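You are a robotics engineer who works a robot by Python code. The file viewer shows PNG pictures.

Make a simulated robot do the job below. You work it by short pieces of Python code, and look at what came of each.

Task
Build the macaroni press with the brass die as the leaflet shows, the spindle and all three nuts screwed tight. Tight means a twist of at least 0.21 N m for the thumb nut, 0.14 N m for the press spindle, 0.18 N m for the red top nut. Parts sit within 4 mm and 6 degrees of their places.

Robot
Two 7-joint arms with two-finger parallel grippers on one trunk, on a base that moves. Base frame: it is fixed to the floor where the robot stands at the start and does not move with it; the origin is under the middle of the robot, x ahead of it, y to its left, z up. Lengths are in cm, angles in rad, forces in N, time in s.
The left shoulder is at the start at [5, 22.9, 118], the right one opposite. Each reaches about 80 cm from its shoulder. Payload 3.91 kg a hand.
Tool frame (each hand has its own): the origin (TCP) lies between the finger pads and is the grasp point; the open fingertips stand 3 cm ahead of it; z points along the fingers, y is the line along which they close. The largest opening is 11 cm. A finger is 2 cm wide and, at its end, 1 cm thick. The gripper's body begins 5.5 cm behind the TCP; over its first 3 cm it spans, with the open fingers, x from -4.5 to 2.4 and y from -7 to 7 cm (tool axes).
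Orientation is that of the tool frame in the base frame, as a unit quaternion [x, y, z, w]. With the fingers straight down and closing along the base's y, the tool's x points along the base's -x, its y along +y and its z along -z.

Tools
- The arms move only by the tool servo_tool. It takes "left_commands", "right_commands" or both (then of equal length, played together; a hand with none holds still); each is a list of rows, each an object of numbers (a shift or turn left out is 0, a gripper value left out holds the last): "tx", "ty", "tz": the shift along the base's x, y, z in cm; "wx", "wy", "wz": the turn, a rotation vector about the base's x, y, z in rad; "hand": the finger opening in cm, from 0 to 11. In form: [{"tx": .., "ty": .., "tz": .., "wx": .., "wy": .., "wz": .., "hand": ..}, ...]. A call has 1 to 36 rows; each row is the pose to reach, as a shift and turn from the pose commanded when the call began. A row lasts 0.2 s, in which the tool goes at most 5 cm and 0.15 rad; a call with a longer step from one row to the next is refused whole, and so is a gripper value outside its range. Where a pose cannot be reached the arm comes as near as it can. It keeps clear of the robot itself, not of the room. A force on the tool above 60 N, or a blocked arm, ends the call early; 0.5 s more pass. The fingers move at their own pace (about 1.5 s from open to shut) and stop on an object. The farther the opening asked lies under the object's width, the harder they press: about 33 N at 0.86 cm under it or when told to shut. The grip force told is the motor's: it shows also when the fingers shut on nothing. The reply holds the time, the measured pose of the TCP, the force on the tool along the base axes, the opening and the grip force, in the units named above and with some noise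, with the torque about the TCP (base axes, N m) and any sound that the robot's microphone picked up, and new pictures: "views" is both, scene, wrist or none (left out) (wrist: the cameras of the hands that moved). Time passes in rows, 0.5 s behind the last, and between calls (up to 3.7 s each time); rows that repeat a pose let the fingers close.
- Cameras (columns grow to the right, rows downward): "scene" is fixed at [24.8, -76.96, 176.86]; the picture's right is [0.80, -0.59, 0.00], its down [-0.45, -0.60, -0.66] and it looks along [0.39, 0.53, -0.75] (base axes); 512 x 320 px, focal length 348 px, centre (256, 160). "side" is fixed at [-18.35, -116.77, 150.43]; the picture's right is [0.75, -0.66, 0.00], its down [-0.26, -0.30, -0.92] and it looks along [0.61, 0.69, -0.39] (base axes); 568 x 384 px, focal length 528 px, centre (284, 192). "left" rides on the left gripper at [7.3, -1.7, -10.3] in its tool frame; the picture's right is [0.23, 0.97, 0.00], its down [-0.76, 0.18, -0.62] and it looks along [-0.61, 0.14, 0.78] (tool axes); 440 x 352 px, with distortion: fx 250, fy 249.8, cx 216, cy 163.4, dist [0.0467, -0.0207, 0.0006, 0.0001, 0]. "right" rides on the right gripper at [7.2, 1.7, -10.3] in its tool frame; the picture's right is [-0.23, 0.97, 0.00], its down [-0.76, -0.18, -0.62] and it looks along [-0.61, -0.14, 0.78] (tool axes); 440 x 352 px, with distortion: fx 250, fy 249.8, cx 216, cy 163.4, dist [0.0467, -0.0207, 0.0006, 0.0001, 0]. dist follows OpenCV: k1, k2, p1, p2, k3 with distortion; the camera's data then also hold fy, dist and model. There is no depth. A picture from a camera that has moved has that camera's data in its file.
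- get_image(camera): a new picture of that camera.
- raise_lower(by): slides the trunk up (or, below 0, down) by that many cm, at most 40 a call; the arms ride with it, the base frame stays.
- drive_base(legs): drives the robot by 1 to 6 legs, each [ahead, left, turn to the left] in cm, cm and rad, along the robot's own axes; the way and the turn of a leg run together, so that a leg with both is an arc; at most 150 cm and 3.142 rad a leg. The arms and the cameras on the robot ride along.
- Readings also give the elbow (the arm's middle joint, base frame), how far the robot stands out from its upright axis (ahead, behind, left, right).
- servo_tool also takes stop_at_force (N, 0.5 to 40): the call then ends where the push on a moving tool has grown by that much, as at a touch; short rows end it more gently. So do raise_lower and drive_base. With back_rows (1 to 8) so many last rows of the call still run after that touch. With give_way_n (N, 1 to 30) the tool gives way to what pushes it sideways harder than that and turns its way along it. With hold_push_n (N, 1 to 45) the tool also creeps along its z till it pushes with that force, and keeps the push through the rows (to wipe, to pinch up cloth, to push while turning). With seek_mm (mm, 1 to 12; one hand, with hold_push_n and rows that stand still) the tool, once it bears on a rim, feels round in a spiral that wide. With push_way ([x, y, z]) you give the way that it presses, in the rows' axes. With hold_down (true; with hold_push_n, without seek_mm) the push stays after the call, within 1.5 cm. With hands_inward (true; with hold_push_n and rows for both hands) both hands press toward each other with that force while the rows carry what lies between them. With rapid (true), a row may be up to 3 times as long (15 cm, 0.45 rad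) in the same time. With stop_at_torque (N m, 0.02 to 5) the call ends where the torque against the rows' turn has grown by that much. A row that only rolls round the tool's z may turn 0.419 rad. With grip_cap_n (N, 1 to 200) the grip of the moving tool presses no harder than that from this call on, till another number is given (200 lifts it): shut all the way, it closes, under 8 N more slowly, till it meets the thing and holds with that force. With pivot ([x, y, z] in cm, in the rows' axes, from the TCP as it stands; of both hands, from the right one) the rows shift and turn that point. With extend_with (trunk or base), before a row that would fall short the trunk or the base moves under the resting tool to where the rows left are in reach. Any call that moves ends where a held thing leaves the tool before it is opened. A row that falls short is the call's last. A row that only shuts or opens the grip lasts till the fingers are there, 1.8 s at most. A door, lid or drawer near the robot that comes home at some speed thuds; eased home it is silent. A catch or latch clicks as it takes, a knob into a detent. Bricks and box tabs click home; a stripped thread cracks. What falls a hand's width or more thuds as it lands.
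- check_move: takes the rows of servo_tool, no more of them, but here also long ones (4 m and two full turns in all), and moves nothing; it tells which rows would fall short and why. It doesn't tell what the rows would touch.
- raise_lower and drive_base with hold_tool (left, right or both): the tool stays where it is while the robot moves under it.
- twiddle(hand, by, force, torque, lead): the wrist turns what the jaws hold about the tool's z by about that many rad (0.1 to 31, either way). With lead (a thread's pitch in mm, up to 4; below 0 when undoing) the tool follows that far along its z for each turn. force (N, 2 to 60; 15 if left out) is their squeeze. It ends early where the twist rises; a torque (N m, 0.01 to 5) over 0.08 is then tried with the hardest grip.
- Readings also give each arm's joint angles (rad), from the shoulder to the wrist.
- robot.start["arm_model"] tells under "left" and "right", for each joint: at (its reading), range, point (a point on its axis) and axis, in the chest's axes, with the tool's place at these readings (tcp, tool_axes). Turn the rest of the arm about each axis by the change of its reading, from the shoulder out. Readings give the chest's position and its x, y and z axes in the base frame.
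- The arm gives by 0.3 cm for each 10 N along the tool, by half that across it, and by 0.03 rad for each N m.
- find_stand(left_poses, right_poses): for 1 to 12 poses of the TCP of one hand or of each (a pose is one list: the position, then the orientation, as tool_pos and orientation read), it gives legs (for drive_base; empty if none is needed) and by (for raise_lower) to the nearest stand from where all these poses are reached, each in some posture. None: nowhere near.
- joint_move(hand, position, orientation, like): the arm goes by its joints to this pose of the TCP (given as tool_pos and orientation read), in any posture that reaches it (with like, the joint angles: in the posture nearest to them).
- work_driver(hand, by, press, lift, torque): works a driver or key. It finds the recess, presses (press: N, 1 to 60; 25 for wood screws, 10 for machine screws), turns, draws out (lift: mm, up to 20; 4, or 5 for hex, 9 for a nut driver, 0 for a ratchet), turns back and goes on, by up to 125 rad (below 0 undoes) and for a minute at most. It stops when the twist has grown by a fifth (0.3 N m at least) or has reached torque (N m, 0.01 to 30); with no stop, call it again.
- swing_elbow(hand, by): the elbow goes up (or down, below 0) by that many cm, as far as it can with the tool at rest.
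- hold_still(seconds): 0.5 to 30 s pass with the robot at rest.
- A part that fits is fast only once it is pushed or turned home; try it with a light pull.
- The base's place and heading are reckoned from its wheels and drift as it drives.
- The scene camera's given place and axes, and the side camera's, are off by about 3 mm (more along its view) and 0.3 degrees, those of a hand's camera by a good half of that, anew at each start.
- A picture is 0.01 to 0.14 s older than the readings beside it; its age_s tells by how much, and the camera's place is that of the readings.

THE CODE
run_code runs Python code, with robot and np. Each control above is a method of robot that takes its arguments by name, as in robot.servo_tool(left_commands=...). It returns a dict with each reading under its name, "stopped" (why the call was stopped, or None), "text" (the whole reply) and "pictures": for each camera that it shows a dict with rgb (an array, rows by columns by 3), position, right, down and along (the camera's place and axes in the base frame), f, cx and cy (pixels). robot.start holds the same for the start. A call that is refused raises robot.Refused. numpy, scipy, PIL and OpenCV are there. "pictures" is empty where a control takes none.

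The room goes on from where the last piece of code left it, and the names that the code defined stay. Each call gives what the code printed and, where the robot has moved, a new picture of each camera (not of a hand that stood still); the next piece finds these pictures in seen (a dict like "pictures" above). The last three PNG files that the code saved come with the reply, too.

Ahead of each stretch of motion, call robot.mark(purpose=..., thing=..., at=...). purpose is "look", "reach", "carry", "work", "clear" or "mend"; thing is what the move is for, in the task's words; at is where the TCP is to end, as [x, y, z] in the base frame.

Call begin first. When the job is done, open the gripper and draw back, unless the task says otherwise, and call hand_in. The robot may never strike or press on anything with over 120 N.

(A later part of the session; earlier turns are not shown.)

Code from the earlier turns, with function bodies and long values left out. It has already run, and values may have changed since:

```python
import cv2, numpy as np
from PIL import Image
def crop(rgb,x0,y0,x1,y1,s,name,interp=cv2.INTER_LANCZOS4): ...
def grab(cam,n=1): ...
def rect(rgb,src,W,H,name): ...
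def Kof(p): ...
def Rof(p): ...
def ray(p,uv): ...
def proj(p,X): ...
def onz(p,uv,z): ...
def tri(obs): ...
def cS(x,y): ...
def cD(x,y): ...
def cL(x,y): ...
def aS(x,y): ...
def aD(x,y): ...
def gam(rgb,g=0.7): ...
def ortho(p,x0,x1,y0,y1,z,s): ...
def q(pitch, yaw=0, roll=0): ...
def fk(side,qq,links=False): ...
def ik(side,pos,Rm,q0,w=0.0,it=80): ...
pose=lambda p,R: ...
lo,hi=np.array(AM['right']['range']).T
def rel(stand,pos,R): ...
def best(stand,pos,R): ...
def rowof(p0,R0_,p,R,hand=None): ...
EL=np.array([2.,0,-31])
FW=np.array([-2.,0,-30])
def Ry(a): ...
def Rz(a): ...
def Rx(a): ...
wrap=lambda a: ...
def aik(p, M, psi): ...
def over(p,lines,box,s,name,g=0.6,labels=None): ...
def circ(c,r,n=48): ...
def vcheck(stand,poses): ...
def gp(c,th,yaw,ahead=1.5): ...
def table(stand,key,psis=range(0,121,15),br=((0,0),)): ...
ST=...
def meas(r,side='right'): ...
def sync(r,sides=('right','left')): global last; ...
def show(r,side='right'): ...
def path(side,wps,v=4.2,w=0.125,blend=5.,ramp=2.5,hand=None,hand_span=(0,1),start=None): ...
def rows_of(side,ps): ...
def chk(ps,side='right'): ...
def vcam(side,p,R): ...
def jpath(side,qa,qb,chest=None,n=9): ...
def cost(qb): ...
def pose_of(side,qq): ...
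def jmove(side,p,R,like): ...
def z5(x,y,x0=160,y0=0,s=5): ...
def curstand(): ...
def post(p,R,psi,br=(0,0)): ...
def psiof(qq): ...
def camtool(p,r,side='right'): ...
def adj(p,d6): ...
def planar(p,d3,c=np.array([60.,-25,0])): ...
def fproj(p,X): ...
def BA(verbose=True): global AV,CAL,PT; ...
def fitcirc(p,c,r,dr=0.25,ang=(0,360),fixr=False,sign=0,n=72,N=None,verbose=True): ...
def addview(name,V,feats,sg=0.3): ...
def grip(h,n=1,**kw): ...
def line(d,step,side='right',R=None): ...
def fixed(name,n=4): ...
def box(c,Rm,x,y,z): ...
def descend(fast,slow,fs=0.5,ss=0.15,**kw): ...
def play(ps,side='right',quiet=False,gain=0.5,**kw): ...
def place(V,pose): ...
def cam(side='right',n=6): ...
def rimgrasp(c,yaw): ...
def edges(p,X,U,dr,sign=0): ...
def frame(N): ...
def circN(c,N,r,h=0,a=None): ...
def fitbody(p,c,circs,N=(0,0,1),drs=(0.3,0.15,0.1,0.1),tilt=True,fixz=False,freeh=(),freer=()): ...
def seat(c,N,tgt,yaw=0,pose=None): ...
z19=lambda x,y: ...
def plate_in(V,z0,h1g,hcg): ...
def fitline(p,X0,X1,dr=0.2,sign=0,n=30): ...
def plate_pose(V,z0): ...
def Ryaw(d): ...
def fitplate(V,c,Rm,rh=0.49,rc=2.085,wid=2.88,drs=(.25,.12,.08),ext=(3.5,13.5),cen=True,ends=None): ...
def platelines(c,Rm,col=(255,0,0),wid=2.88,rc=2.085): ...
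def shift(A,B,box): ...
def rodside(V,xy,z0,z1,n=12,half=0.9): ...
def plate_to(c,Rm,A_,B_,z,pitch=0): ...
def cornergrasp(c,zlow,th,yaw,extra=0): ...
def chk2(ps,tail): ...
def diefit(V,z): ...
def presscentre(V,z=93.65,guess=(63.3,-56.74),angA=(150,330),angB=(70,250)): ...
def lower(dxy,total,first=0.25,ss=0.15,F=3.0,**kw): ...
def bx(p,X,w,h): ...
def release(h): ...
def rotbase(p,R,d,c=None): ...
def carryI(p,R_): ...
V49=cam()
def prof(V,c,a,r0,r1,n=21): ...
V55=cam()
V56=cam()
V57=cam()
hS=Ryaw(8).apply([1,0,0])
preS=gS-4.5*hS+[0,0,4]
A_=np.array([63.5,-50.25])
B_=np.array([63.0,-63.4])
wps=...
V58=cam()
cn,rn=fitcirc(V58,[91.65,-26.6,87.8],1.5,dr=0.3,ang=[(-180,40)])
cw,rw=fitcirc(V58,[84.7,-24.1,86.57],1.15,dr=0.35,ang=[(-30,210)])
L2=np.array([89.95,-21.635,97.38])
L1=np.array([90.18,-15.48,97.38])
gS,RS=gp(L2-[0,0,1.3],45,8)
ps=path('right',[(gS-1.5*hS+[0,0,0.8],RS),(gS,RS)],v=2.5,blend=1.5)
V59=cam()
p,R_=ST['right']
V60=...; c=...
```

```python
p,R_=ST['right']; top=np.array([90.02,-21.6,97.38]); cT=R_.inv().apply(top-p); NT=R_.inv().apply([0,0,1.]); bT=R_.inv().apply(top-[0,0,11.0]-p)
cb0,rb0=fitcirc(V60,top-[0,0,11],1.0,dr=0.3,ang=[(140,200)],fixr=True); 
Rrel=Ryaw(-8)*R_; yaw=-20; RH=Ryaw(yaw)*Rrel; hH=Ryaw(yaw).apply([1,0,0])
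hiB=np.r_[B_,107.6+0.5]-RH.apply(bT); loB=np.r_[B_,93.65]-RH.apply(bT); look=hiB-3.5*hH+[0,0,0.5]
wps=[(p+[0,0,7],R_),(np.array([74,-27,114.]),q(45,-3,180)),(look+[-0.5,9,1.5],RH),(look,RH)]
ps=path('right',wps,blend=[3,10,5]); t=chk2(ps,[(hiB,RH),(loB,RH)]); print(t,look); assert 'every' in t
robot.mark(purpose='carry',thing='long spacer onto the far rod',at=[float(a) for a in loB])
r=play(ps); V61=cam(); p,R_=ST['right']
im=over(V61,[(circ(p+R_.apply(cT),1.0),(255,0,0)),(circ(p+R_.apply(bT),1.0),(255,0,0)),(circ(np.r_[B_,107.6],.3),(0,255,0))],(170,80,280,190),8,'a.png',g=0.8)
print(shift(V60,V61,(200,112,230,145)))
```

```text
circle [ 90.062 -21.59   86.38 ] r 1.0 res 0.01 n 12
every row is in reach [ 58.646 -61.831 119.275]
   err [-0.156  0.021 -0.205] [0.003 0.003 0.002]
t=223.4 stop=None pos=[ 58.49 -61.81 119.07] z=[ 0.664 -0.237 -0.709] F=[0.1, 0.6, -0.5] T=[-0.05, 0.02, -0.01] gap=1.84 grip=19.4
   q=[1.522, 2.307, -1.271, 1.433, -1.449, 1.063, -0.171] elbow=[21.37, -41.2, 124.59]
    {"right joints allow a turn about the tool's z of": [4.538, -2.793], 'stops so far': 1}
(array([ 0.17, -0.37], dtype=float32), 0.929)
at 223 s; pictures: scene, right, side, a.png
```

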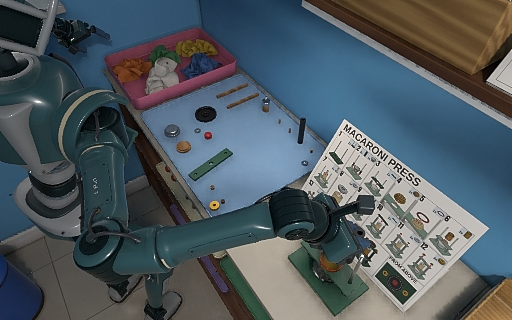

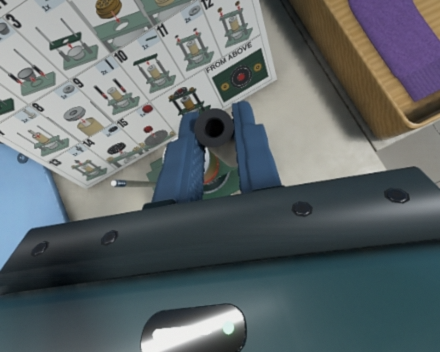

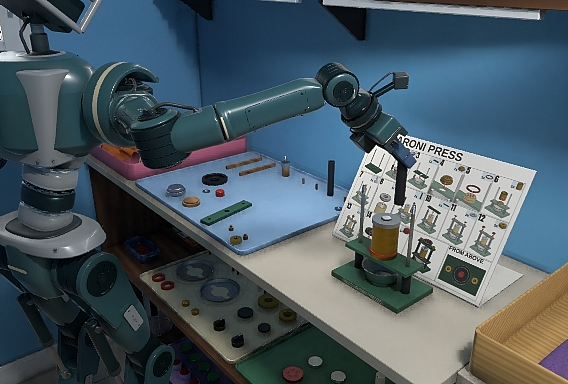

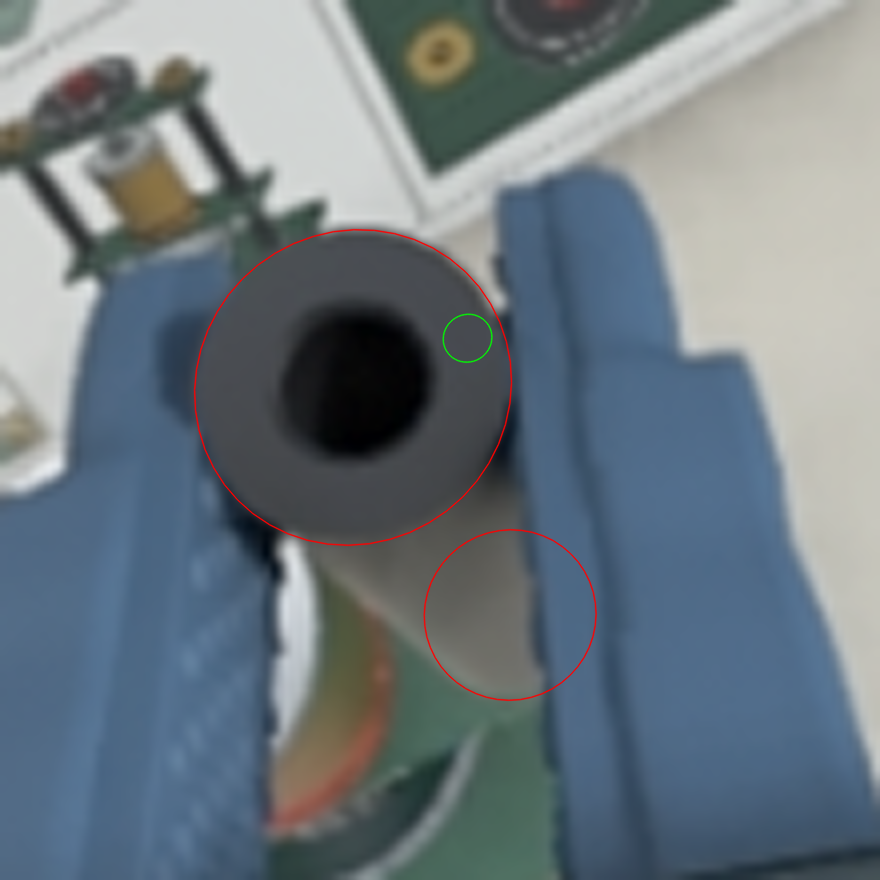

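```python
def tipfit(V,X,z=107.6):
    c,r_=fitcirc(V,np.r_[X[:2],z],0.3,dr=0.16,sign=-1,verbose=False); return c,r_
ims=[]
for nm,V in (('V49',V49),('V55',V55),('V56',V56),('V57',V57),('V61',V61)):
    for k,X in (('A',A_),('B',B_)):
        u=proj(V,np.r_[X,107.6])
        if not(12<u[0]<428 and 12<u[1]<230) or (nm=='V61' and k=='B'): continue
        c,r_=tipfit(V,X); d=c-V['position']; print(nm,k,c,round(r_,3),'slope',(d[:2]/-d[2]).round(2))
        x0,y0=int(u[0])-14,int(u[1])-14
        if y0<0: continue
        ims.append(over(V,[(circ(c,r_),(255,0,0))],(x0,y0,x0+28,y0+28),8,None,g=1))
Image.fromarray(np.hstack(ims[:5])).save('a.png'); Image.fromarray(np.hstack(ims[5:])).save('b.png')
cb1,rb1=fitcirc(V61,p+R_.apply(bT),1.0,dr=0.25,ang=[(115,185)],fixr=True); print(p+R_.apply(bT))
S=fixed('side',8); print(rodside(S,B_,100,106)); print(rodside(S,(p+R_.apply(bT))[:2],109.2,112,half=1.6), rodside(S,(p+R_.apply(bT))[:2],113,116,half=1.6))
over(S,[],(385,165,430,230),12,'c.png',g=0.8);
```

```text
V49 A [ 63.517 -50.236 107.6  ] 0.291 slope [0.2  0.49]
V49 B [ 63.04 -63.36 107.6 ] 0.283 slope [ 0.17 -0.39]
V55 A [ 63.353 -50.136 107.6  ] 0.298 slope [0.67 0.38]
V56 A [ 63.455 -50.284 107.6  ] 0.3 slope [0.26 0.64]
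V56 B [ 62.988 -63.273 107.6  ] 0.285 slope [ 0.22 -0.5 ]
V57 A [ 63.543 -50.242 107.6  ] 0.298 slope [0.33 0.78]
V57 B [ 63.053 -63.279 107.6  ] 0.281 slope [ 0.28 -0.63]
V61 A [ 63.596 -50.146 107.6  ] 0.295 slope [0.32 0.52]
   circle [ 59.67  -62.156 108.495] r 1.0 res 0.005 n 14
[ 59.617 -62.176 108.495]
(array([0.14, 0.74]), array([-0.548,  0.836,  0.   ]))
(array([0.124, 1.973]), array([-0.573,  0.82 ,  0.   ])) (array([0.116, 1.991]), array([-0.573,  0.82 ,  0.   ]))
at 223 s; pictures: a.png, b.png, c.png
```

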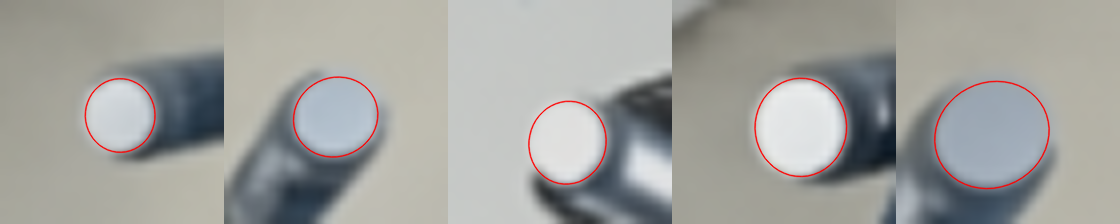

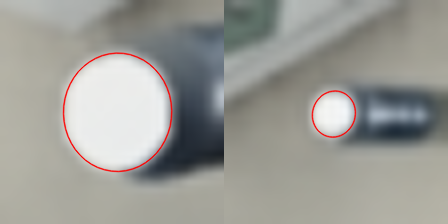

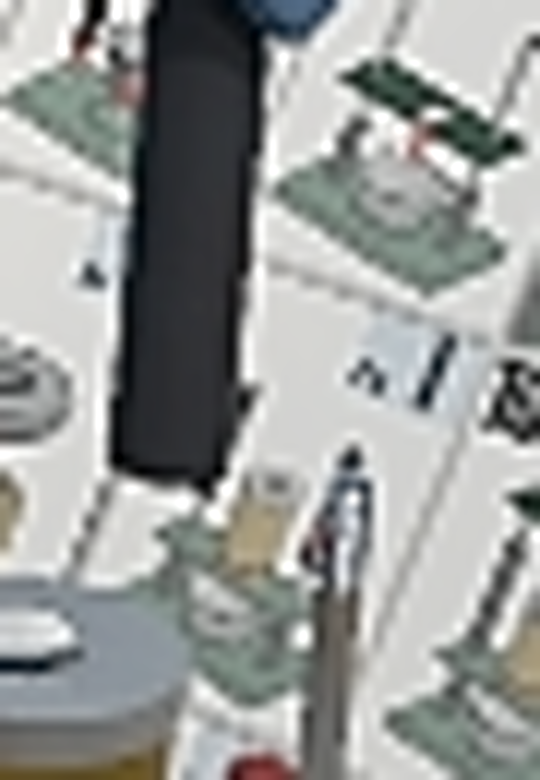

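```python
p,R_=ST['right']; b=p+R_.apply(bT); hiB=p+[3.5,-1.11,107.95-b[2]]
r=play(path('right',[(hiB-[0.8,-0.25,-0.3],R_),(hiB,R_)],v=2,blend=1)); V62=cam(); p,R_=ST['right']; b=p+R_.apply(bT)
cA,_=tipfit(V62,A_,107.5); print('A',cA,'B',cA[:2]+[-0.48,-13.17],'bottom',b)
cb1,rb1=fitcirc(V62,b,1.0,dr=0.25,ang=[(115,185)],fixr=True)
S=fixed('side',8); print(rodside(S,b[:2],101,105.5)); print(rodside(S,b[:2],108.8,112,half=1.6), rodside(S,b[:2],113,116,half=1.6))
over(S,[],(395,175,440,230),12,'c.png',g=0.8);
```

```text
err [-0.018 -0.01   0.112] [ 0.     0.001 -0.002]
t=224.7 stop=None pos=[ 62.05 -62.94 118.74] z=[ 0.664 -0.24  -0.708] F=[-0.7, 0.6, -1.2] T=[0.02, 0.02, 0.0] gap=1.84 grip=19.1
   q=[1.494, 2.194, -1.272, 1.316, -1.457, 1.037, -0.18] elbow=[24.74, -42.52, 125.01]
    {"right joints allow a turn about the tool's z of": [3.142, -2.793], 'stops so far': 1}
A [ 63.642 -50.252 107.5  ] B [ 63.162 -63.422] bottom [ 63.102 -63.291 108.006]
   circle [ 63.137 -63.281 108.006] r 1.0 res 0.01 n 14
(array([0.095, 0.75 ]), array([-0.548,  0.836,  0.   ]))
(array([0.098, 1.991]), array([-0.548,  0.836,  0.   ])) (array([0.116, 1.884]), array([-0.548,  0.836,  0.   ]))
at 225 s; pictures: scene, right, side, c.png
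```

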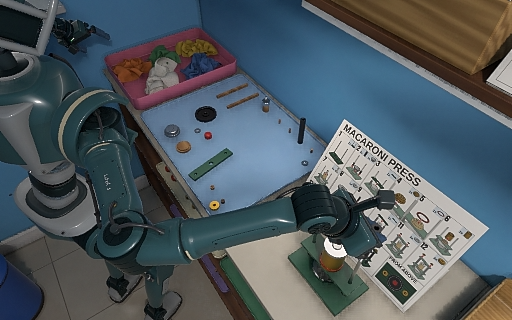

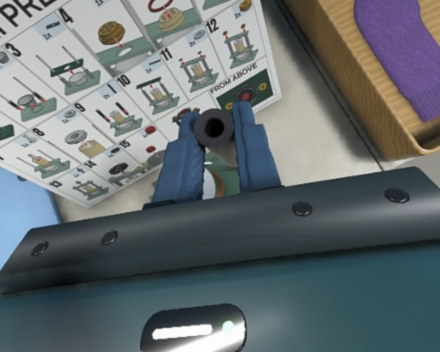

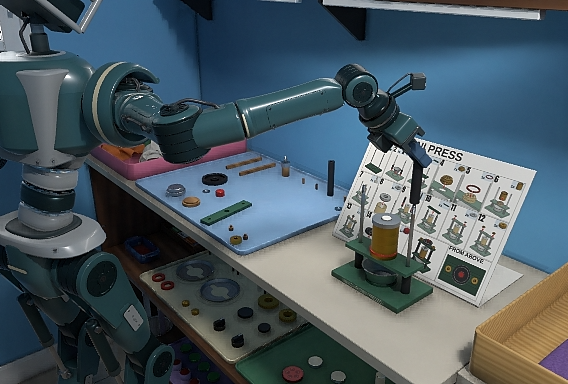

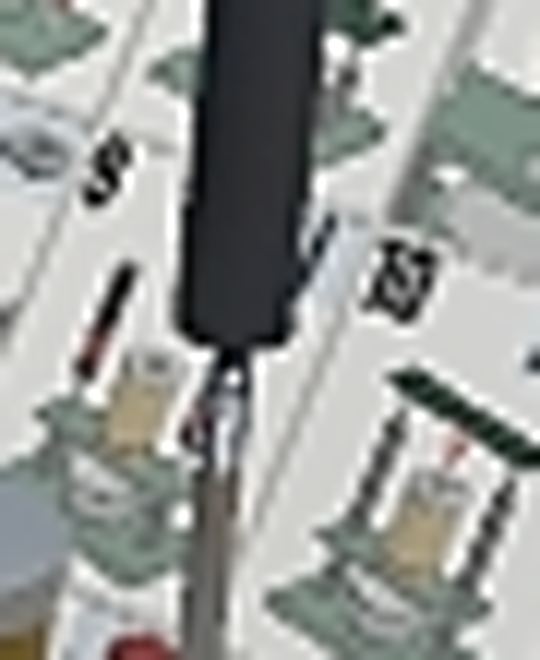

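```python
r=lower([-0.01,-0.06],1.6,first=0.2,ss=0.2,F=3.5)
p,R_=ST['right']; b=p+R_.apply(bT); print(b)
if r['stopped'] is None:
    D=b[2]-93.65
    zs=list(np.linspace(0,D-0.7,28)[1:])+[D-0.45,D-0.25,D-0.05,D+0.15,D+0.35]
    r=play([(p-[0,0,z],R_,None) for z in zs],stop_at_force=7,give_way_n=2,gain=0)
    p,R_=meas(r); print(p+R_.apply(bT),p+R_.apply(cT))
```

```text
err [-0.049  0.115  0.056] [ 0.002  0.    -0.   ]
t=226.6 stop=None pos=[ 62.   -62.88 117.14] z=[ 0.664 -0.238 -0.709] F=[-0.5, -1.0, -0.1] T=[-0.01, 0.05, -0.03] gap=1.84 grip=19.4
   q=[1.513, 2.199, -1.325, 1.325, -1.454, 0.998, -0.183] elbow=[24.82, -42.27, 124.25]
    {"right joints allow a turn about the tool's z of": [4.538, -2.793], 'stops so far': 1}
[ 63.092 -63.351 106.406]
t=233.8 stop=stopped in row 32 (right hand): the force on the tool changed by as much as was asked; the commanded pose now lies on the row's line, as far along as the tool got pos=[ 62.04 -63.   104.27] z=[ 0.664 -0.244 -0.707] F=[-1.4, 1.3, 2.5] T=[-0.03, 0.0, -0.02] gap=1.84 grip=19.1
   q=[1.651, 2.217, -1.749, 1.344, -1.421, 0.674, -0.244] elbow=[24.03, -42.4, 121.3]
    {"right joints allow a turn about the tool's z of": [4.887, -2.793], 'stops so far': 1, 'stopped in row 32 (right hand)': "the force on the tool changed by as much as was asked; the commanded pose now lies on the row's line, as far along as the tool got"}
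[ 63.089 -63.4    93.594] [ 63.105 -63.374 104.594]
at 234 s; pictures: scene, right, side
```

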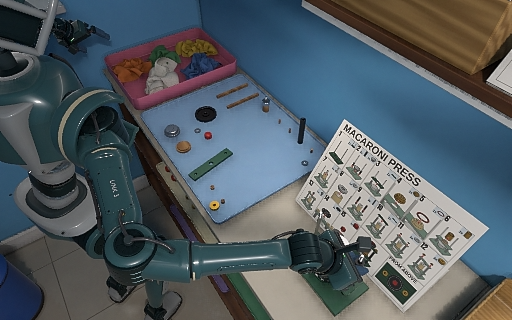

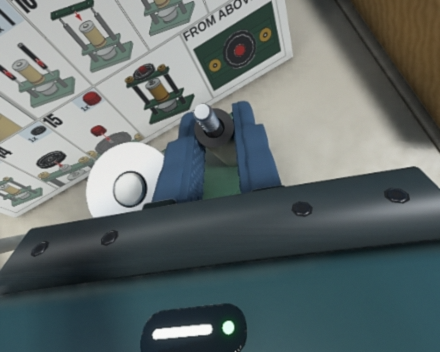

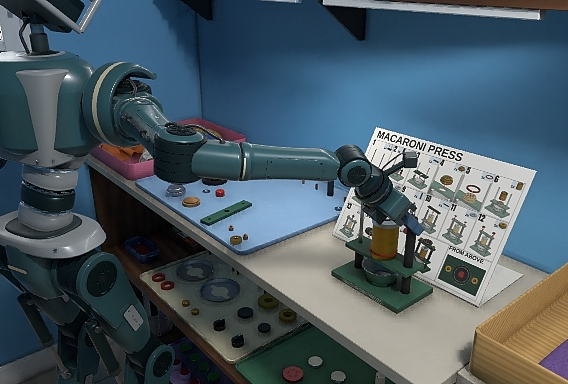

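```python
V63=cam(); print('B tip',tipfit(V63,[63.1,-63.35],107.5))
p,R_=ST['right']
robot.mark(purpose='clear',thing='long spacer',at=[float(a) for a in p-4.8*hH+[0,0,7.5]])
r=release(3.1); p,R_=ST['right']
gS,RS=gp(L1-[0,0,1.3],45,12); hS=Ryaw(12).apply([1,0,0]); preS=gS-4.5*hS+[0,0,4]
wps=[(p-2.5*hH+[0,0,2.2],R_),(p-4.8*hH+[0,0,7.8],R_),(np.array([61,-40,112.5]),q(45,-10,180)),(preS-4*hS+[0,-2,4],RS),(preS,RS)]
ps=path('right',wps,blend=[2,5,8,4],hand=3.8,hand_span=(0.4,1)); t=chk2(ps,[(gS,RS),(gS+[0,0,7],RS)]); print(t); assert 'every' in t
robot.mark(purpose='reach',thing='second long spacer',at=[float(a) for a in gS])
r=play(ps); V64=cam()
c,r_=fitcirc(V64,L1,1.0,dr=0.35,ang=[(-80,100)]); c2,r_=fitcirc(V64,c,0.46,dr=0.2)
```

```text
B tip (array([ 63.041, -63.358, 107.5  ]), np.float64(0.2957609433300776))
t=234.3 stop=None pos=[ 62.04 -62.93 104.18] z=[ 0.668 -0.241 -0.704] F=[-0.2, -0.4, -1.1] T=[0.0, 0.0, -0.02] gap=3.06 grip=0.1
   q=[1.651, 2.218, -1.752, 1.346, -1.422, 0.672, -0.243] elbow=[24.03, -42.4, 121.3]
    {"right joints allow a turn about the tool's z of": [4.887, -2.793], 'stops so far': 1}
every row is in reach
   err [0.159 0.016 0.119] [ 0.001  0.006 -0.003]
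t=238.4 stop=None pos=[ 84.9  -16.62 101.26] z=[ 0.688  0.145 -0.711] F=[-0.8, 0.2, -0.2] T=[-0.01, 0.01, 0.01] gap=3.77 grip=0.1
   q=[1.251, 1.379, -1.473, 1.735, -2.218, 0.74, 0.82] elbow=[48.79, -37.33, 120.85]
    {"right joints allow a turn about the tool's z of": [2.269, -3.84], 'stops so far': 1}
   circle [ 90.179 -15.508  97.38 ] r 0.976 res 0.004 n 36
   circle [ 90.125 -15.528  97.38 ] r 0.453 res 0.014 n 72
at 238 s; pictures: scene, right, side
```

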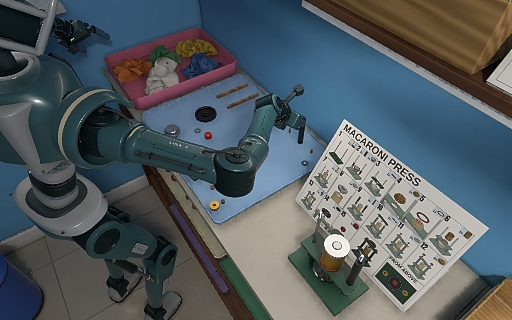

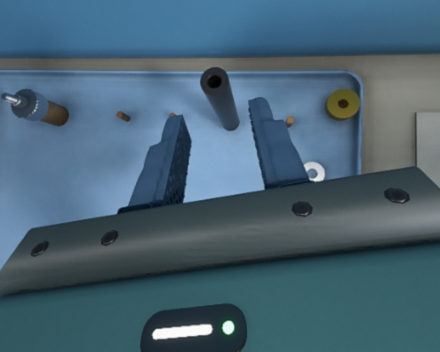

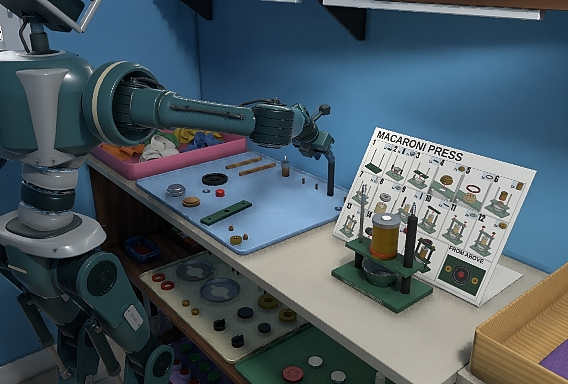

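```python
L1=np.array([90.16,-15.52,97.38]); gS,RS=gp(L1-[0,0,1.3],45,12)
r=play(path('right',[(gS-1.5*hS+[0,0,0.8],RS),(gS,RS)],v=2.5,blend=1.5))
V65=cam(); c,r_=fitcirc(V65,L1,1.0,dr=0.3,ang=[(-80,100)]); c2,r_=fitcirc(V65,c,0.46,dr=0.2)
p,R_=ST['right']; print(R_.inv().apply(c-p)); assert abs(R_.inv().apply(c-p)[1])<0.15
r=grip(1.3); V66=cam(); c,r_=fitcirc(V66,c,0.99,dr=0.2,ang=[(-50,60),(130,220)]); c2,r_=fitcirc(V66,c,0.46,dr=0.2)
top=(c+c2)/2; cb0,_=fitcirc(V66,top-[0,0,11],1.0,dr=0.3,ang=[(140,200)],fixr=True)
cT=R_.inv().apply(top-p); bT=R_.inv().apply(top-[0,0,11.0]-p)
Rrel=Ryaw(-12)*R_; yaw=-18; RH=Ryaw(yaw)*Rrel; hH=Ryaw(yaw).apply([1,0,0])
A_=np.array([63.56,-50.2]); B_=np.array([63.07,-63.36])
hiA=np.r_[A_,107.5+0.6]-RH.apply(bT); loA=np.r_[A_,93.62]-RH.apply(bT)
wps=[(p+[0,0,7],R_),(np.array([76,-24,114.]),q(45,0,180)),(hiA+[0.5,6,2.0],RH),(hiA,RH)]
ps=path('right',wps,blend=[3,10,4]); t=chk2(ps,[(loA,RH)]); print(t); assert 'every' in t
robot.mark(purpose='carry',thing='second long spacer onto the near rod',at=[float(a) for a in loA])
r=play(ps); V67=cam(); p,R_=ST['right']; b=p+R_.apply(bT)
cB,_=tipfit(V67,B_,107.5); print('B',cB,'A',cB[:2]-[-0.48,-13.17],'bottom',b)
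cb1,rb1=fitcirc(V67,b,1.0,dr=0.25,ang=[(115,185)],fixr=True)
S=fixed('side',8); print(rodside(S,b[:2],101,105.5)); print(rodside(S,b[:2],108.9,112,half=1.6), rodside(S,b[:2],113,116,half=1.6))
over(S,[],(345,155,390,210),12,'c.png',g=0.8);
im=over(V67,[(circ(p+R_.apply(cT),1.0),(255,0,0)),(circ(b,1.0),(255,0,0)),(circ(cB,.3),(0,255,0))],(170,60,400,190),5,'a.png',g=0.8)
```

```text
err [-0.053  0.001  0.149] [-0.001  0.003  0.003]
t=239.6 stop=None pos=[ 89.07 -15.74  97.29] z=[ 0.689  0.148 -0.709] F=[-0.1, 0.8, -0.9] T=[-0.02, 0.0, -0.05] gap=3.77 grip=0.1
   q=[1.251, 1.229, -1.553, 1.504, -2.21, 0.62, 0.785] elbow=[51.85, -34.41, 119.38]
    {"right joints allow a turn about the tool's z of": [2.269, -4.189], 'stops so far': 1}
   circle [ 90.277 -15.479  97.38 ] r 0.977 res 0.001 n 36
   circle [ 90.222 -15.487  97.38 ] r 0.472 res 0.014 n 72
[ 0.973 -0.009  0.737]
t=240.4 stop=None pos=[ 89.06 -15.73  97.3 ] z=[ 0.692  0.148 -0.706] F=[0.1, 0.0, -0.3] T=[0.01, -0.02, 0.0] gap=1.91 grip=20.5
   q=[1.25, 1.229, -1.552, 1.504, -2.21, 0.62, 0.785] elbow=[51.85, -34.41, 119.38]
    {"right joints allow a turn about the tool's z of": [2.269, -4.189], 'stops so far': 1}
   circle [ 90.272 -15.482  97.38 ] r 0.987 res 0.007 n 40
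   circle [ 90.232 -15.505  97.38 ] r 0.469 res 0.014 n 72
   circle [ 90.314 -15.479  86.38 ] r 1.0 res 0.01 n 12
every row is in reach
   err [-0.146 -0.154 -0.085] [ 0.004 -0.005 -0.003]
t=244.0 stop=None pos=[ 62.29 -49.99 118.85] z=[ 0.674 -0.216 -0.706] F=[-0.8, 0.1, 0.1] T=[-0.04, -0.01, -0.01] gap=1.9 grip=20.2
   q=[1.648, 2.304, -1.29, 1.859, -1.707, 1.145, 0.251] elbow=[21.73, -41.86, 122.01]
    {"right joints allow a turn about the tool's z of": [2.793, -3.142], 'stops so far': 1}
B [ 63.16  -63.239 107.5  ] A [ 63.64  -50.069] bottom [ 63.512 -50.257 108.059]
   circle [ 63.412 -50.389 108.059] r 1.0 res 0.031 n 14
(array([0.1 , 0.99]), array([-0.63 ,  0.777,  0.   ]))
(array([0.098, 1.867]), array([-0.63 ,  0.777,  0.   ])) (array([-0.196,  1.867]), array([-0.63 ,  0.777,  0.   ]))
at 244 s; pictures: scene, right, side, c.png, a.png
```

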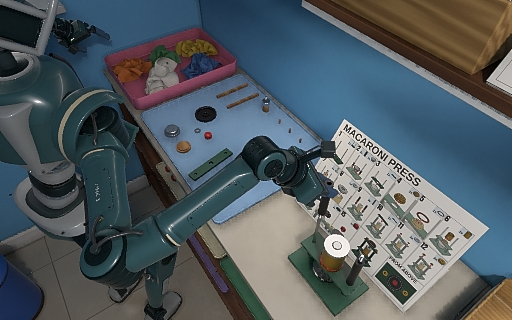

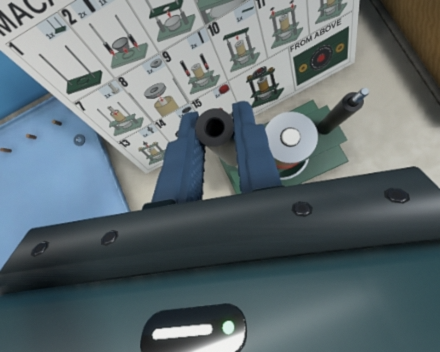

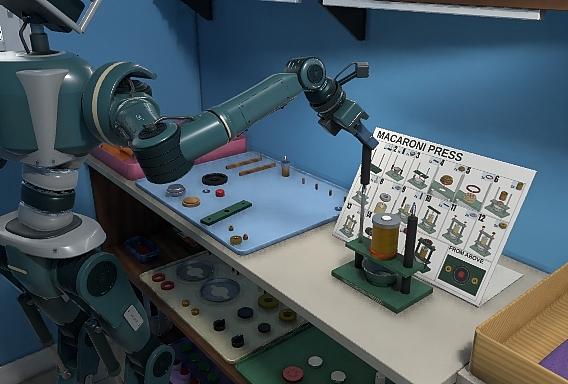

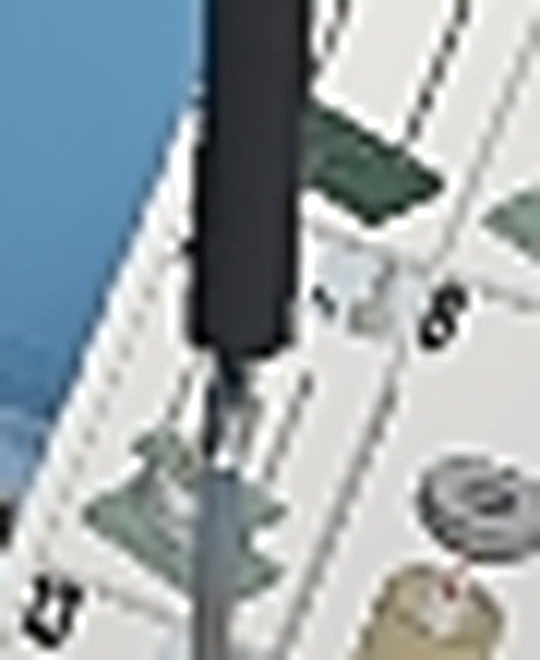

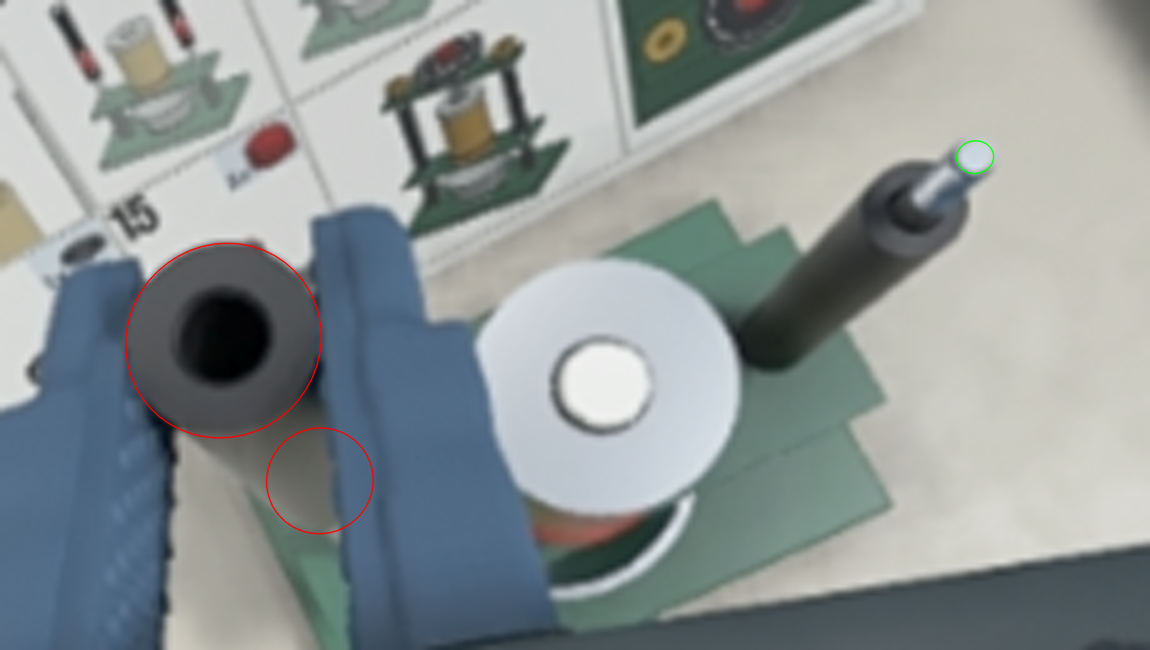

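```python
r=lower([0.08,0.08],1.7,first=0.2,ss=0.2,F=3.5)
p,R_=ST['right']; b=p+R_.apply(bT); print(b)
if r['stopped'] is None:
    D=b[2]-93.62
    zs=list(np.linspace(0,D-0.7,27)[1:])+[D-0.45,D-0.25,D-0.05,D+0.15,D+0.35,D+0.5]
    r=play([(p-[0,0,z],R_,None) for z in zs],stop_at_force=7,give_way_n=2,gain=0)
    p,R_=meas(r); print(p+R_.apply(bT),p+R_.apply(cT))
```

```text
err [-0.053 -0.037 -0.023] [ 0.001 -0.    -0.004]
t=246.3 stop=None pos=[ 62.39 -49.87 117.17] z=[ 0.672 -0.219 -0.707] F=[-1.2, 0.7, 0.1] T=[0.07, 0.03, 0.0] gap=1.9 grip=19.8
   q=[1.653, 2.318, -1.346, 1.878, -1.728, 1.096, 0.264] elbow=[21.02, -41.62, 121.97]
    {"right joints allow a turn about the tool's z of": [2.793, -3.142], 'stops so far': 1}
[ 63.592 -50.177 106.359]
t=253.1 stop=stopped in row 32 (right hand): the force on the tool changed by as much as was asked; the commanded pose now lies on the row's line, as far along as the tool got pos=[ 62.38 -49.81 104.69] z=[ 0.675 -0.218 -0.705] F=[-3.2, 1.4, 2.6] T=[0.04, 0.06, -0.02] gap=1.9 grip=19.5
   q=[1.7, 2.363, -1.759, 1.894, -1.923, 0.747, 0.337] elbow=[19.92, -40.99, 120.23]
    {"right joints allow a turn about the tool's z of": [3.142, -4.712], 'stops so far': 1, 'stopped in row 32 (right hand)': "the force on the tool changed by as much as was asked; the commanded pose now lies on the row's line, as far along as the tool got"}
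[ 63.569 -50.157  93.861] [ 63.502 -50.178 104.861]
at 253 s; pictures: scene, right, side
```

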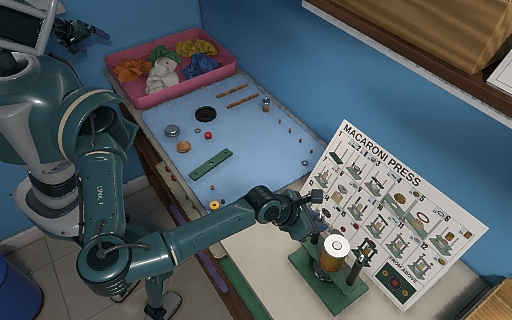

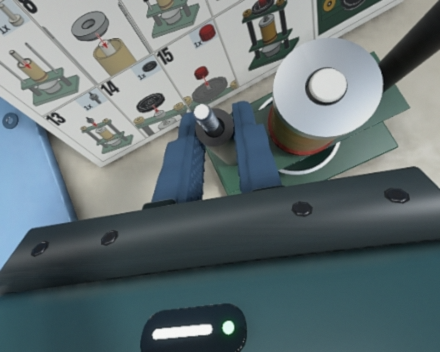

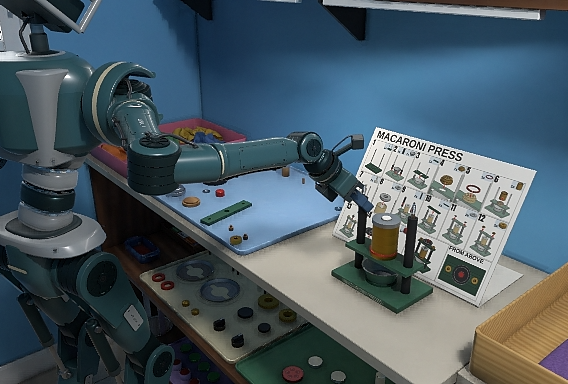

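```python
V68=cam(); print('A tip',tipfit(V68,[63.5,-50.2],107.5))
print('reach',np.linalg.norm(EL)+np.linalg.norm(FW), 'dmin',np.linalg.norm(EL+Ry(-2.513)@FW))
CEN=np.array([63.3,-56.8])
def td(x,y,ztip,yaw,th=0): 
    R=q(th,yaw,180); return np.array([x,y,ztip])-3.0*R.as_matrix()[:,2],R
def best(stand,p,R,psis=range(30,141,10)):
    pr,M=rel(stand,p,R); out=[]
    for psi in psis:
        c=[]
        for si,wi,qq,el in aik(pr,M,psi):
            if wi==0:
                mg=np.minimum(qq-lo,hi-qq); c.append((mg.min(),mg.argmin(),si,qq))
        if not c: out.append(' -- '); continue
        m,j,si,qq=max(c,key=lambda t:t[0]); out.append((f'{m:.1f}' if m>0.05 else f'j{j+1} ')+"ab"[si])
    return ' '.join(out)+(f'  j7 {qq[6]:.1f} j4 {qq[3]:.2f}' if c else '')
keys={'bar0':td(58.5,-5.6,86.55,8.8),'bar20':td(58.5,-5.6,86.9,8.8,20),'barP0':td(*CEN,104.85,-92),'barH0':td(*CEN,109,-92),'barP20':td(*CEN,105.2,-92,20),'barH20':td(*CEN,109,-92,20),
'w1':td(63.2,11.85,86.4,20),'w2':td(84.8,-24,86.4,0),'n1':td(50.3,-21,86.6,0),'A':td(*A_,106,-30),'Ah':td(*A_,109.5,-30),'B':td(*B_,106,-30),'Bh':td(*B_,109.5,-30)}
far={'n2':td(91.7,-26.6,86.7,90),'n2up':td(91.7,-26.6,91,90),'sp':td(91,6.06,90.2,20),'spup':td(91,6.06,96,20),'hw':td(70.4,17.45,86.5,20),'rn':td(64.8,6.6,86.6,20),'A':td(*A_,106,-30),'Ah':td(*A_,109.5,-30),'B':td(*B_,106,-30),'Bh':td(*B_,109.5,-30),'C':td(*CEN,106.2,-30),'Ch':td(*CEN,112,-30)}
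cs=curstand()
for z in (123,128):
    st=(cs[0],cs[1],cs[2],z); print(st)
    for k,(p_,R2) in keys.items(): print(f'  {k:7s}',best(st,p_,R2))
for st in ((17.5,0,42,123),(17.5,0,48,120)):
    print(st)
    for k,(p_,R2) in far.items(): print(f'  {k:7s}',best(st,p_,R2))
```

```text
A tip (array([ 63.545, -50.122, 107.5  ]), np.float64(0.30650176012632935))
reach 61.13104189076395 dmin 22.68199054269845
(17.76, 7.44, np.float64(21.09386683733215), 123)
  bar0    j6 a j6 a 0.1a 0.2a 0.3a 0.3a 0.3a 0.3a 0.3a 0.1a j1 b 0.1b  j7 1.5 j4 2.17
  bar20   j5 a 0.1a 0.1a 0.1a 0.1a 0.1a 0.1a 0.1a 0.1a j3 a j1 b j1 b  j7 2.2 j4 2.39
  barP0   j6 a j6 a 0.1a 0.1a 0.2b 0.3b 0.4b 0.5b 0.5b 0.6b 0.6b 0.6b  j7 1.0 j4 1.00
  barH0   j6 a j6 a j6 a 0.1a 0.1b 0.2b 0.3b 0.4b 0.5b 0.5b 0.5b 0.5b  j7 1.0 j4 0.96
  barP20  j6 a j6 a 0.1a 0.1a 0.2b 0.3b 0.4b 0.5b 0.6b 0.5b 0.5b 0.4b  j7 1.4 j4 1.37
  barH20  j6 a j6 a j6 a 0.1a 0.2b 0.3b 0.4b 0.5b 0.6b 0.5b 0.4b 0.4b  j7 1.4 j4 1.35
  w1      j6 a 0.1a 0.2a 0.3a 0.4a 0.5a 0.7a 0.7a 0.5a 0.3a 0.2a j3 a  j7 1.2 j4 1.71
  w2      0.2a 0.4a 0.4a 0.5a 0.5a 0.6a 0.7a 0.7a 0.7a 0.5a 0.2a j3 a  j7 0.1 j4 0.84
  n1      j6 a j6 a 0.1a 0.1a 0.1a 0.1a 0.1a 0.1b 0.1b 0.1b 0.1b 0.1b  j7 1.4 j4 2.40
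  A       j6 a j6 a j6 a j6 a 0.1b 0.3b 0.4b 0.5b 0.6b 0.5b 0.5b 0.4b  j7 0.1 j4 1.32
  Ah      j6 a j6 a j6 a j6 a 0.1b 0.2b 0.3b 0.4b 0.5b 0.5b 0.4b 0.4b  j7 0.1 j4 1.30
  B       0.2a 0.2a 0.2a 0.3a 0.3a 0.3b 0.3b 0.3b 0.3b 0.3b 0.3b 0.3b  j7 -0.4 j4 0.33
  Bh       --   --   --   --   --   --   --   --   --   --   --   -- 
(17.76, 7.44, np.float64(21.09386683733215), 128)
  bar0    0.1a 0.2a 0.2a 0.4a 0.4a 0.4a 0.4a 0.4a 0.4a 0.2a j3 a j1 b  j7 1.6 j4 2.07
  bar20   j5 a j5 a j5 a 0.1a 0.1a 0.2a 0.2a 0.2a 0.2a 0.1a j3 a j1 b  j7 2.3 j4 2.27
  barP0   j6 a 0.1a 0.1a 0.2a 0.3a 0.4b 0.5b 0.5b 0.6b 0.7b 0.7b 0.6b  j7 1.0 j4 1.01
  barH0   j6 a j6 a 0.1a 0.1a 0.2b 0.3b 0.4b 0.5b 0.6b 0.6b 0.6b 0.6b  j7 1.0 j4 1.00
  barP20  j5 a 0.1a 0.2a 0.2a 0.3b 0.4b 0.5b 0.6b 0.7b 0.6b 0.6b 0.5b  j7 1.5 j4 1.38
  barH20  j6 a j6 a 0.1a 0.2a 0.2b 0.3b 0.4b 0.6b 0.6b 0.6b 0.5b 0.5b  j7 1.4 j4 1.38
  w1      0.2a 0.2a 0.3a 0.4a 0.5a 0.6a 0.7a 0.7a 0.5a 0.3a 0.2a j3 a  j7 1.2 j4 1.62
  w2      0.2a 0.4a 0.5a 0.6a 0.6a 0.7a 0.7a 0.7a 0.7a 0.6a 0.4a 0.2a  j7 0.1 j4 0.69
  n1      0.1a 0.2a 0.2a 0.2a 0.2a 0.2a 0.2a 0.1a j3 b 0.2b 0.2b 0.2b  j7 1.4 j4 2.28
  A       j6 a j6 a j6 a 0.1a 0.2a 0.3b 0.4b 0.5b 0.6b 0.6b 0.6b 0.5b  j7 0.1 j4 1.34
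  Ah      j6 a j6 a j6 a 0.1a 0.2b 0.3b 0.4b 0.5b 0.6b 0.6b 0.5b 0.4b  j7 0.1 j4 1.33
  B       0.3a 0.3a 0.3a 0.3a 0.4a 0.4a 0.4a 0.4b 0.4b 0.4b 0.4b 0.4b  j7 -0.4 j4 0.39
  Bh      0.2a 0.2a 0.3a 0.3a 0.3a 0.3b 0.3b 0.3b 0.3b 0.3b 0.3b 0.3b  j7 -0.4 j4 0.36
(17.5, 0, 42, 123)
  n2      0.2a 0.4a 0.4a 0.5a 0.5a 0.6a 0.7a 0.7a 0.7a 0.6a 0.3a j3 a  j7 -1.5 j4 0.73
  n2up    0.2a 0.3a 0.3a 0.4a 0.5a 0.5a 0.6a 0.7a 0.7a 0.3a j3 a j1 b  j7 -1.5 j4 0.82
  sp      0.2a 0.4a 0.4a 0.4a 0.5a 0.6a 0.6a 0.6a 0.6a 0.5a 0.3a 0.1a  j7 0.2 j4 0.67
  spup    0.2a 0.2a 0.3a 0.3a 0.4a 0.5a 0.5a 0.6a 0.6a 0.4a 0.2a j3 a  j7 0.3 j4 0.76
  hw      0.1a 0.2a 0.2a 0.3a 0.4a 0.5a 0.7a 0.8a 0.5a 0.3a 0.2a j3 a  j7 1.1 j4 1.45
  rn      j6 a j6 a 0.1a 0.3a 0.4a 0.5a 0.6a 0.6a 0.4a 0.2a j3 a j1 b  j7 1.4 j4 1.95
  A       j6 a j6 a j6 a j6 b 0.1b 0.1b 0.1b 0.1b 0.1b 0.1b 0.1b 0.1b  j7 0.1 j4 1.58
  Ah      j6 a j6 a j6 a j6 b 0.1b 0.1b 0.1b 0.1b 0.1b j2 b j2 b j2 b  j7 0.1 j4 1.56
  B       j6 a j6 a 0.1b 0.1b 0.2b 0.3b 0.3b 0.3b 0.3b 0.3b 0.3b 0.3b  j7 -0.3 j4 0.91
  Bh      j6 a j6 b j6 b 0.1b 0.2b 0.2b 0.3b 0.3b 0.3b 0.3b 0.3b 0.3b  j7 -0.3 j4 0.87
  C       j6 a j6 a j6 a j6 b 0.1b 0.2b 0.2b 0.2b 0.2b 0.2b 0.2b 0.2b  j7 -0.0 j4 1.30
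  Ch      j6 a j6 a j6 a j6 b 0.1b 0.2b 0.2b 0.2b 0.1b 0.1b 0.1b 0.1b  j7 -0.1 j4 1.24
(17.5, 0, 48, 120)
  n2      0.2a 0.3a 0.3a 0.4a 0.5a 0.5a 0.6a 0.7a 0.8a 0.2a 0.1b 0.2b  j7 -1.5 j4 0.87
  n2up    0.2a 0.2a 0.3a 0.3a 0.4a 0.5a 0.5a 0.6a 0.4b 0.6b 0.6b 0.5b  j7 -1.5 j4 0.93
  sp      0.2a 0.2a 0.3a 0.3a 0.4a 0.5a 0.6a 0.6a 0.6a 0.3a 0.1a j3 a  j7 0.3 j4 0.91
  spup    0.1a 0.1a 0.2a 0.2a 0.3a 0.4a 0.5a 0.5a 0.5a 0.3a j3 a j1 b  j7 0.3 j4 0.95
  hw      j6 a 0.1a 0.2a 0.3a 0.4a 0.5a 0.6a 0.7a 0.5a 0.3a 0.1a j2 b  j7 1.1 j4 1.61
  rn      j6 a j6 a 0.1a 0.2a 0.3a 0.4a 0.4a 0.4a 0.3a 0.1b 0.2b 0.2b  j7 1.4 j4 2.08
  A       j6 a j6 a j6 a j6 b j2 b j2 b j2 b j2 b j2 b j2 b j2 b j2 b  j7 0.1 j4 1.52
  Ah      j6 a j6 a j6 a j6 b j6 b j2 b j2 b j2 b j2 b j2 b j2 b j2 b  j7 0.0 j4 1.48
  B       j6 b j6 b 0.1b 0.1b 0.2b 0.2b 0.2b 0.2b 0.2b 0.2b 0.2b 0.2b  j7 -0.3 j4 0.76
  Bh      j6 b j6 b j6 b 0.1b 0.1b 0.2b 0.2b 0.2b 0.2b 0.2b 0.2b 0.2b  j7 -0.4 j4 0.70
  C       j6 a j6 a j6 b j6 b 0.1b 0.1b 0.1b 0.1b j2 b j2 b 0.1b 0.1b  j7 -0.1 j4 1.21
  Ch      j6 a j6 a j6 b j6 b j6 b 0.1b 0.1b 0.1b j2 b j2 b j2 b j2 b  j7 -0.2 j4 1.13
at 253 s; pictures: none, as the robot has not moved
```

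```python
def marg(stand,p,R,psis=(70,80,90,100,110)):
    pr,M=rel(stand,p,R); b=-1
    for psi in psis:
        for si,wi,qq,el in aik(pr,M,psi):
            if wi==0:
                mg=np.minimum(qq-lo,hi-qq)[:6]; mg[3]=min(hi[3]-qq[3],(qq[3]-0.3)); b=max(b,mg.min())
    return b
allk={'w1':td(63.2,11.85,86.4,20),'w2':td(84.8,-24,86.4,0),'n1':td(50.3,-21,86.6,0),'n1up':td(50.3,-21,90,0),'n2':td(91.7,-26.6,86.7,90),'sp':td(91,6.06,90.2,20),'hw':td(70.4,17.45,86.5,20),'rn':td(64.8,6.6,86.6,20),'A':td(*A_,106,-30),'Ah':td(*A_,110,-30),'B':td(*B_,106,-30),'Bh':td(*B_,110,-30),'C':td(*CEN,106.2,-30),'Ch':td(*CEN,113,-30)}
print(' '*22,' '.join(f'{k:>5s}' for k in allk))
for y in (4,1,-2,-5):
    for hd in (30,36,42):
        for z in (121,127):
            st=(17.5,y,hd,z); print(f'{str(st):22s}',' '.join(f'{marg(st,*v):5.2f}' for v in allk.values()))
```

```text
w1    w2    n1  n1up    n2    sp    hw    rn     A    Ah     B    Bh     C    Ch
(17.5, 4, 30, 121)      0.70  0.73 -0.01 -0.07 -1.00 -1.00  0.74  0.64  0.40  0.38  0.40  0.33  0.44  0.39
(17.5, 4, 30, 127)      0.72  0.67  0.13  0.05 -1.00 -1.00  0.74  0.71  0.42  0.41  0.45  0.43  0.49  0.43
(17.5, 4, 36, 121)      0.61  0.73 -0.03 -0.09  0.23  0.31  0.75  0.54  0.29  0.27  0.32  0.23  0.34  0.31
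(17.5, 4, 36, 127)      0.71  0.77  0.11  0.03 -1.00  0.11  0.75  0.64  0.29  0.28  0.37  0.35  0.36  0.34
(17.5, 4, 42, 121)      0.52  0.66 -0.03 -0.09  0.36  0.54  0.75  0.46  0.17  0.16  0.16  0.01  0.25  0.24
(17.5, 4, 42, 127)      0.62  0.83  0.10  0.02  0.11  0.41  0.78  0.56  0.16  0.17  0.23  0.20  0.25  0.25
(17.5, 1, 30, 121)      0.71  0.73 -0.04 -0.10  0.10 -1.00  0.74  0.71  0.38  0.36  0.48  0.41  0.42  0.35
(17.5, 1, 30, 127)      0.72  0.71  0.10  0.02 -1.00 -1.00  0.73  0.71  0.42  0.39  0.54  0.52  0.45  0.42
(17.5, 1, 36, 121)      0.70  0.74 -0.07 -0.13  0.33  0.16  0.74  0.61  0.26  0.27  0.41  0.40  0.32  0.28
(17.5, 1, 36, 127)      0.72  0.81  0.07 -0.01  0.05 -1.00  0.75  0.71  0.27  0.26  0.43  0.42  0.31  0.31
(17.5, 1, 42, 121)      0.60  0.74 -0.08 -0.15  0.45  0.45  0.75  0.52  0.15  0.15  0.32  0.32  0.21  0.20
(17.5, 1, 42, 127)      0.70  0.88  0.06 -0.02  0.25  0.30  0.77  0.62  0.14  0.14  0.33  0.33  0.20  0.21
(17.5, -2, 30, 121)     0.71  0.73 -0.05 -0.12  0.19 -1.00  0.69  0.71  0.37  0.35  0.44  0.42  0.39  0.33
(17.5, -2, 30, 127)     0.72  0.74  0.09  0.00 -1.00 -1.00  0.65  0.72  0.41  0.38  0.49  0.46  0.42  0.39
(17.5, -2, 36, 121)     0.71  0.74 -0.09 -0.16  0.40 -1.00  0.74  0.68  0.25  0.25  0.35  0.34  0.28  0.24
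(17.5, -2, 36, 127)     0.72  0.84  0.05 -0.03  0.17 -1.00  0.75  0.72  0.26  0.25  0.36  0.36  0.29  0.28
(17.5, -2, 42, 121)     0.68  0.74 -0.12 -0.19  0.52  0.32  0.74  0.58  0.13  0.14  0.25  0.26  0.17  0.16
(17.5, -2, 42, 127)     0.72  0.91  0.03 -0.06  0.34  0.12  0.77  0.68  0.12  0.13  0.25  0.26  0.16  0.18
(17.5, -5, 30, 121)     0.72  0.73 -0.06 -0.12  0.24 -1.00  0.59  0.72  0.37  0.35  0.42  0.37  0.37  0.34
(17.5, -5, 30, 127)     0.73  0.75  0.09  0.00 -1.00 -1.00  0.53  0.72  0.42  0.38  0.45  0.43  0.41  0.37
(17.5, -5, 36, 121)     0.72  0.74 -0.10 -0.17  0.44 -1.00  0.73  0.72  0.25  0.25  0.32  0.29  0.26  0.22
(17.5, -5, 36, 127)     0.72  0.85  0.04 -0.04  0.24 -1.00  0.72  0.72  0.26  0.25  0.31  0.32  0.26  0.26
(17.5, -5, 42, 121)     0.72  0.74 -0.14 -0.21  0.56  0.13  0.74  0.66  0.13  0.14  0.21  0.20  0.15  0.13
(17.5, -5, 42, 127)     0.72  0.93  0.01 -0.08  0.40 -1.00  0.76  0.73  0.11  0.12  0.20  0.21  0.13  0.15
at 253 s; pictures: none, as the robot has not moved
```

```python
p,R_=ST['right']
robot.mark(purpose='clear',thing='second long spacer',at=[float(a) for a in p+[0,0,5]])
r=release(3.1); print(r['trunk travel left (down, up)'])
up=min(5.0,float(r['trunk travel left (down, up)'][1])-0.2)
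r=robot.raise_lower(by=up); sync(r); show(r); print(r['chest position'],r['trunk travel left (down, up)'])
p,R_=ST['right']
gB,RB=td(58.5,-5.6,86.55,8.8); preB=gB+[0,0,6]
wps=[(p-2.2*hH+[0,0,2.3],R_),(np.array([60,-35,110.]),q(28,-8,180)),(preB+[0,-3,4],RB),(preB,RB)]
ps=path('right',wps,blend=[2,8,4],hand=5.6,hand_span=(0.3,1)); t=chk2(ps,[(gB,RB),(gB+[0,0,5],RB)]); print(len(ps),t)
print([a.round(1) for a,_,_ in ps[:5]])
```

```text
t=253.6 stop=None pos=[ 62.47 -49.73 104.54] z=[ 0.675 -0.218 -0.705] F=[0.1, 0.3, -0.6] T=[0.02, 0.03, 0.0] gap=3.07 grip=0.0
   q=[1.7, 2.361, -1.763, 1.89, -1.923, 0.744, 0.337] elbow=[20.07, -41.12, 120.07]
    {"right joints allow a turn about the tool's z of": [3.142, -4.712], 'stops so far': 1}
[-45.2, 5.1]
t=254.8 stop=None pos=[ 62.49 -49.73 109.5 ] z=[ 0.675 -0.219 -0.704] F=[-0.5, 0.1, 0.5] T=[0.0, 0.03, -0.02] gap=3.07 grip=0.1
   q=[1.703, 2.363, -1.766, 1.892, -1.927, 0.744, 0.339] elbow=[19.87, -41.02, 125.0]
    {'stops so far': 1}
[17.88, 7.57, 128.09] [-50.1, 0.2]
15 every row is in reach
[array([ 62. , -49.6, 110.1]), array([ 60.6, -48.5, 111.5]), array([ 60.3, -44.7, 111.2]), array([ 60.2, -40.7, 110.7]), array([ 60. , -36.8, 110. ])]
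at 255 s; pictures: scene, right, left, side
```

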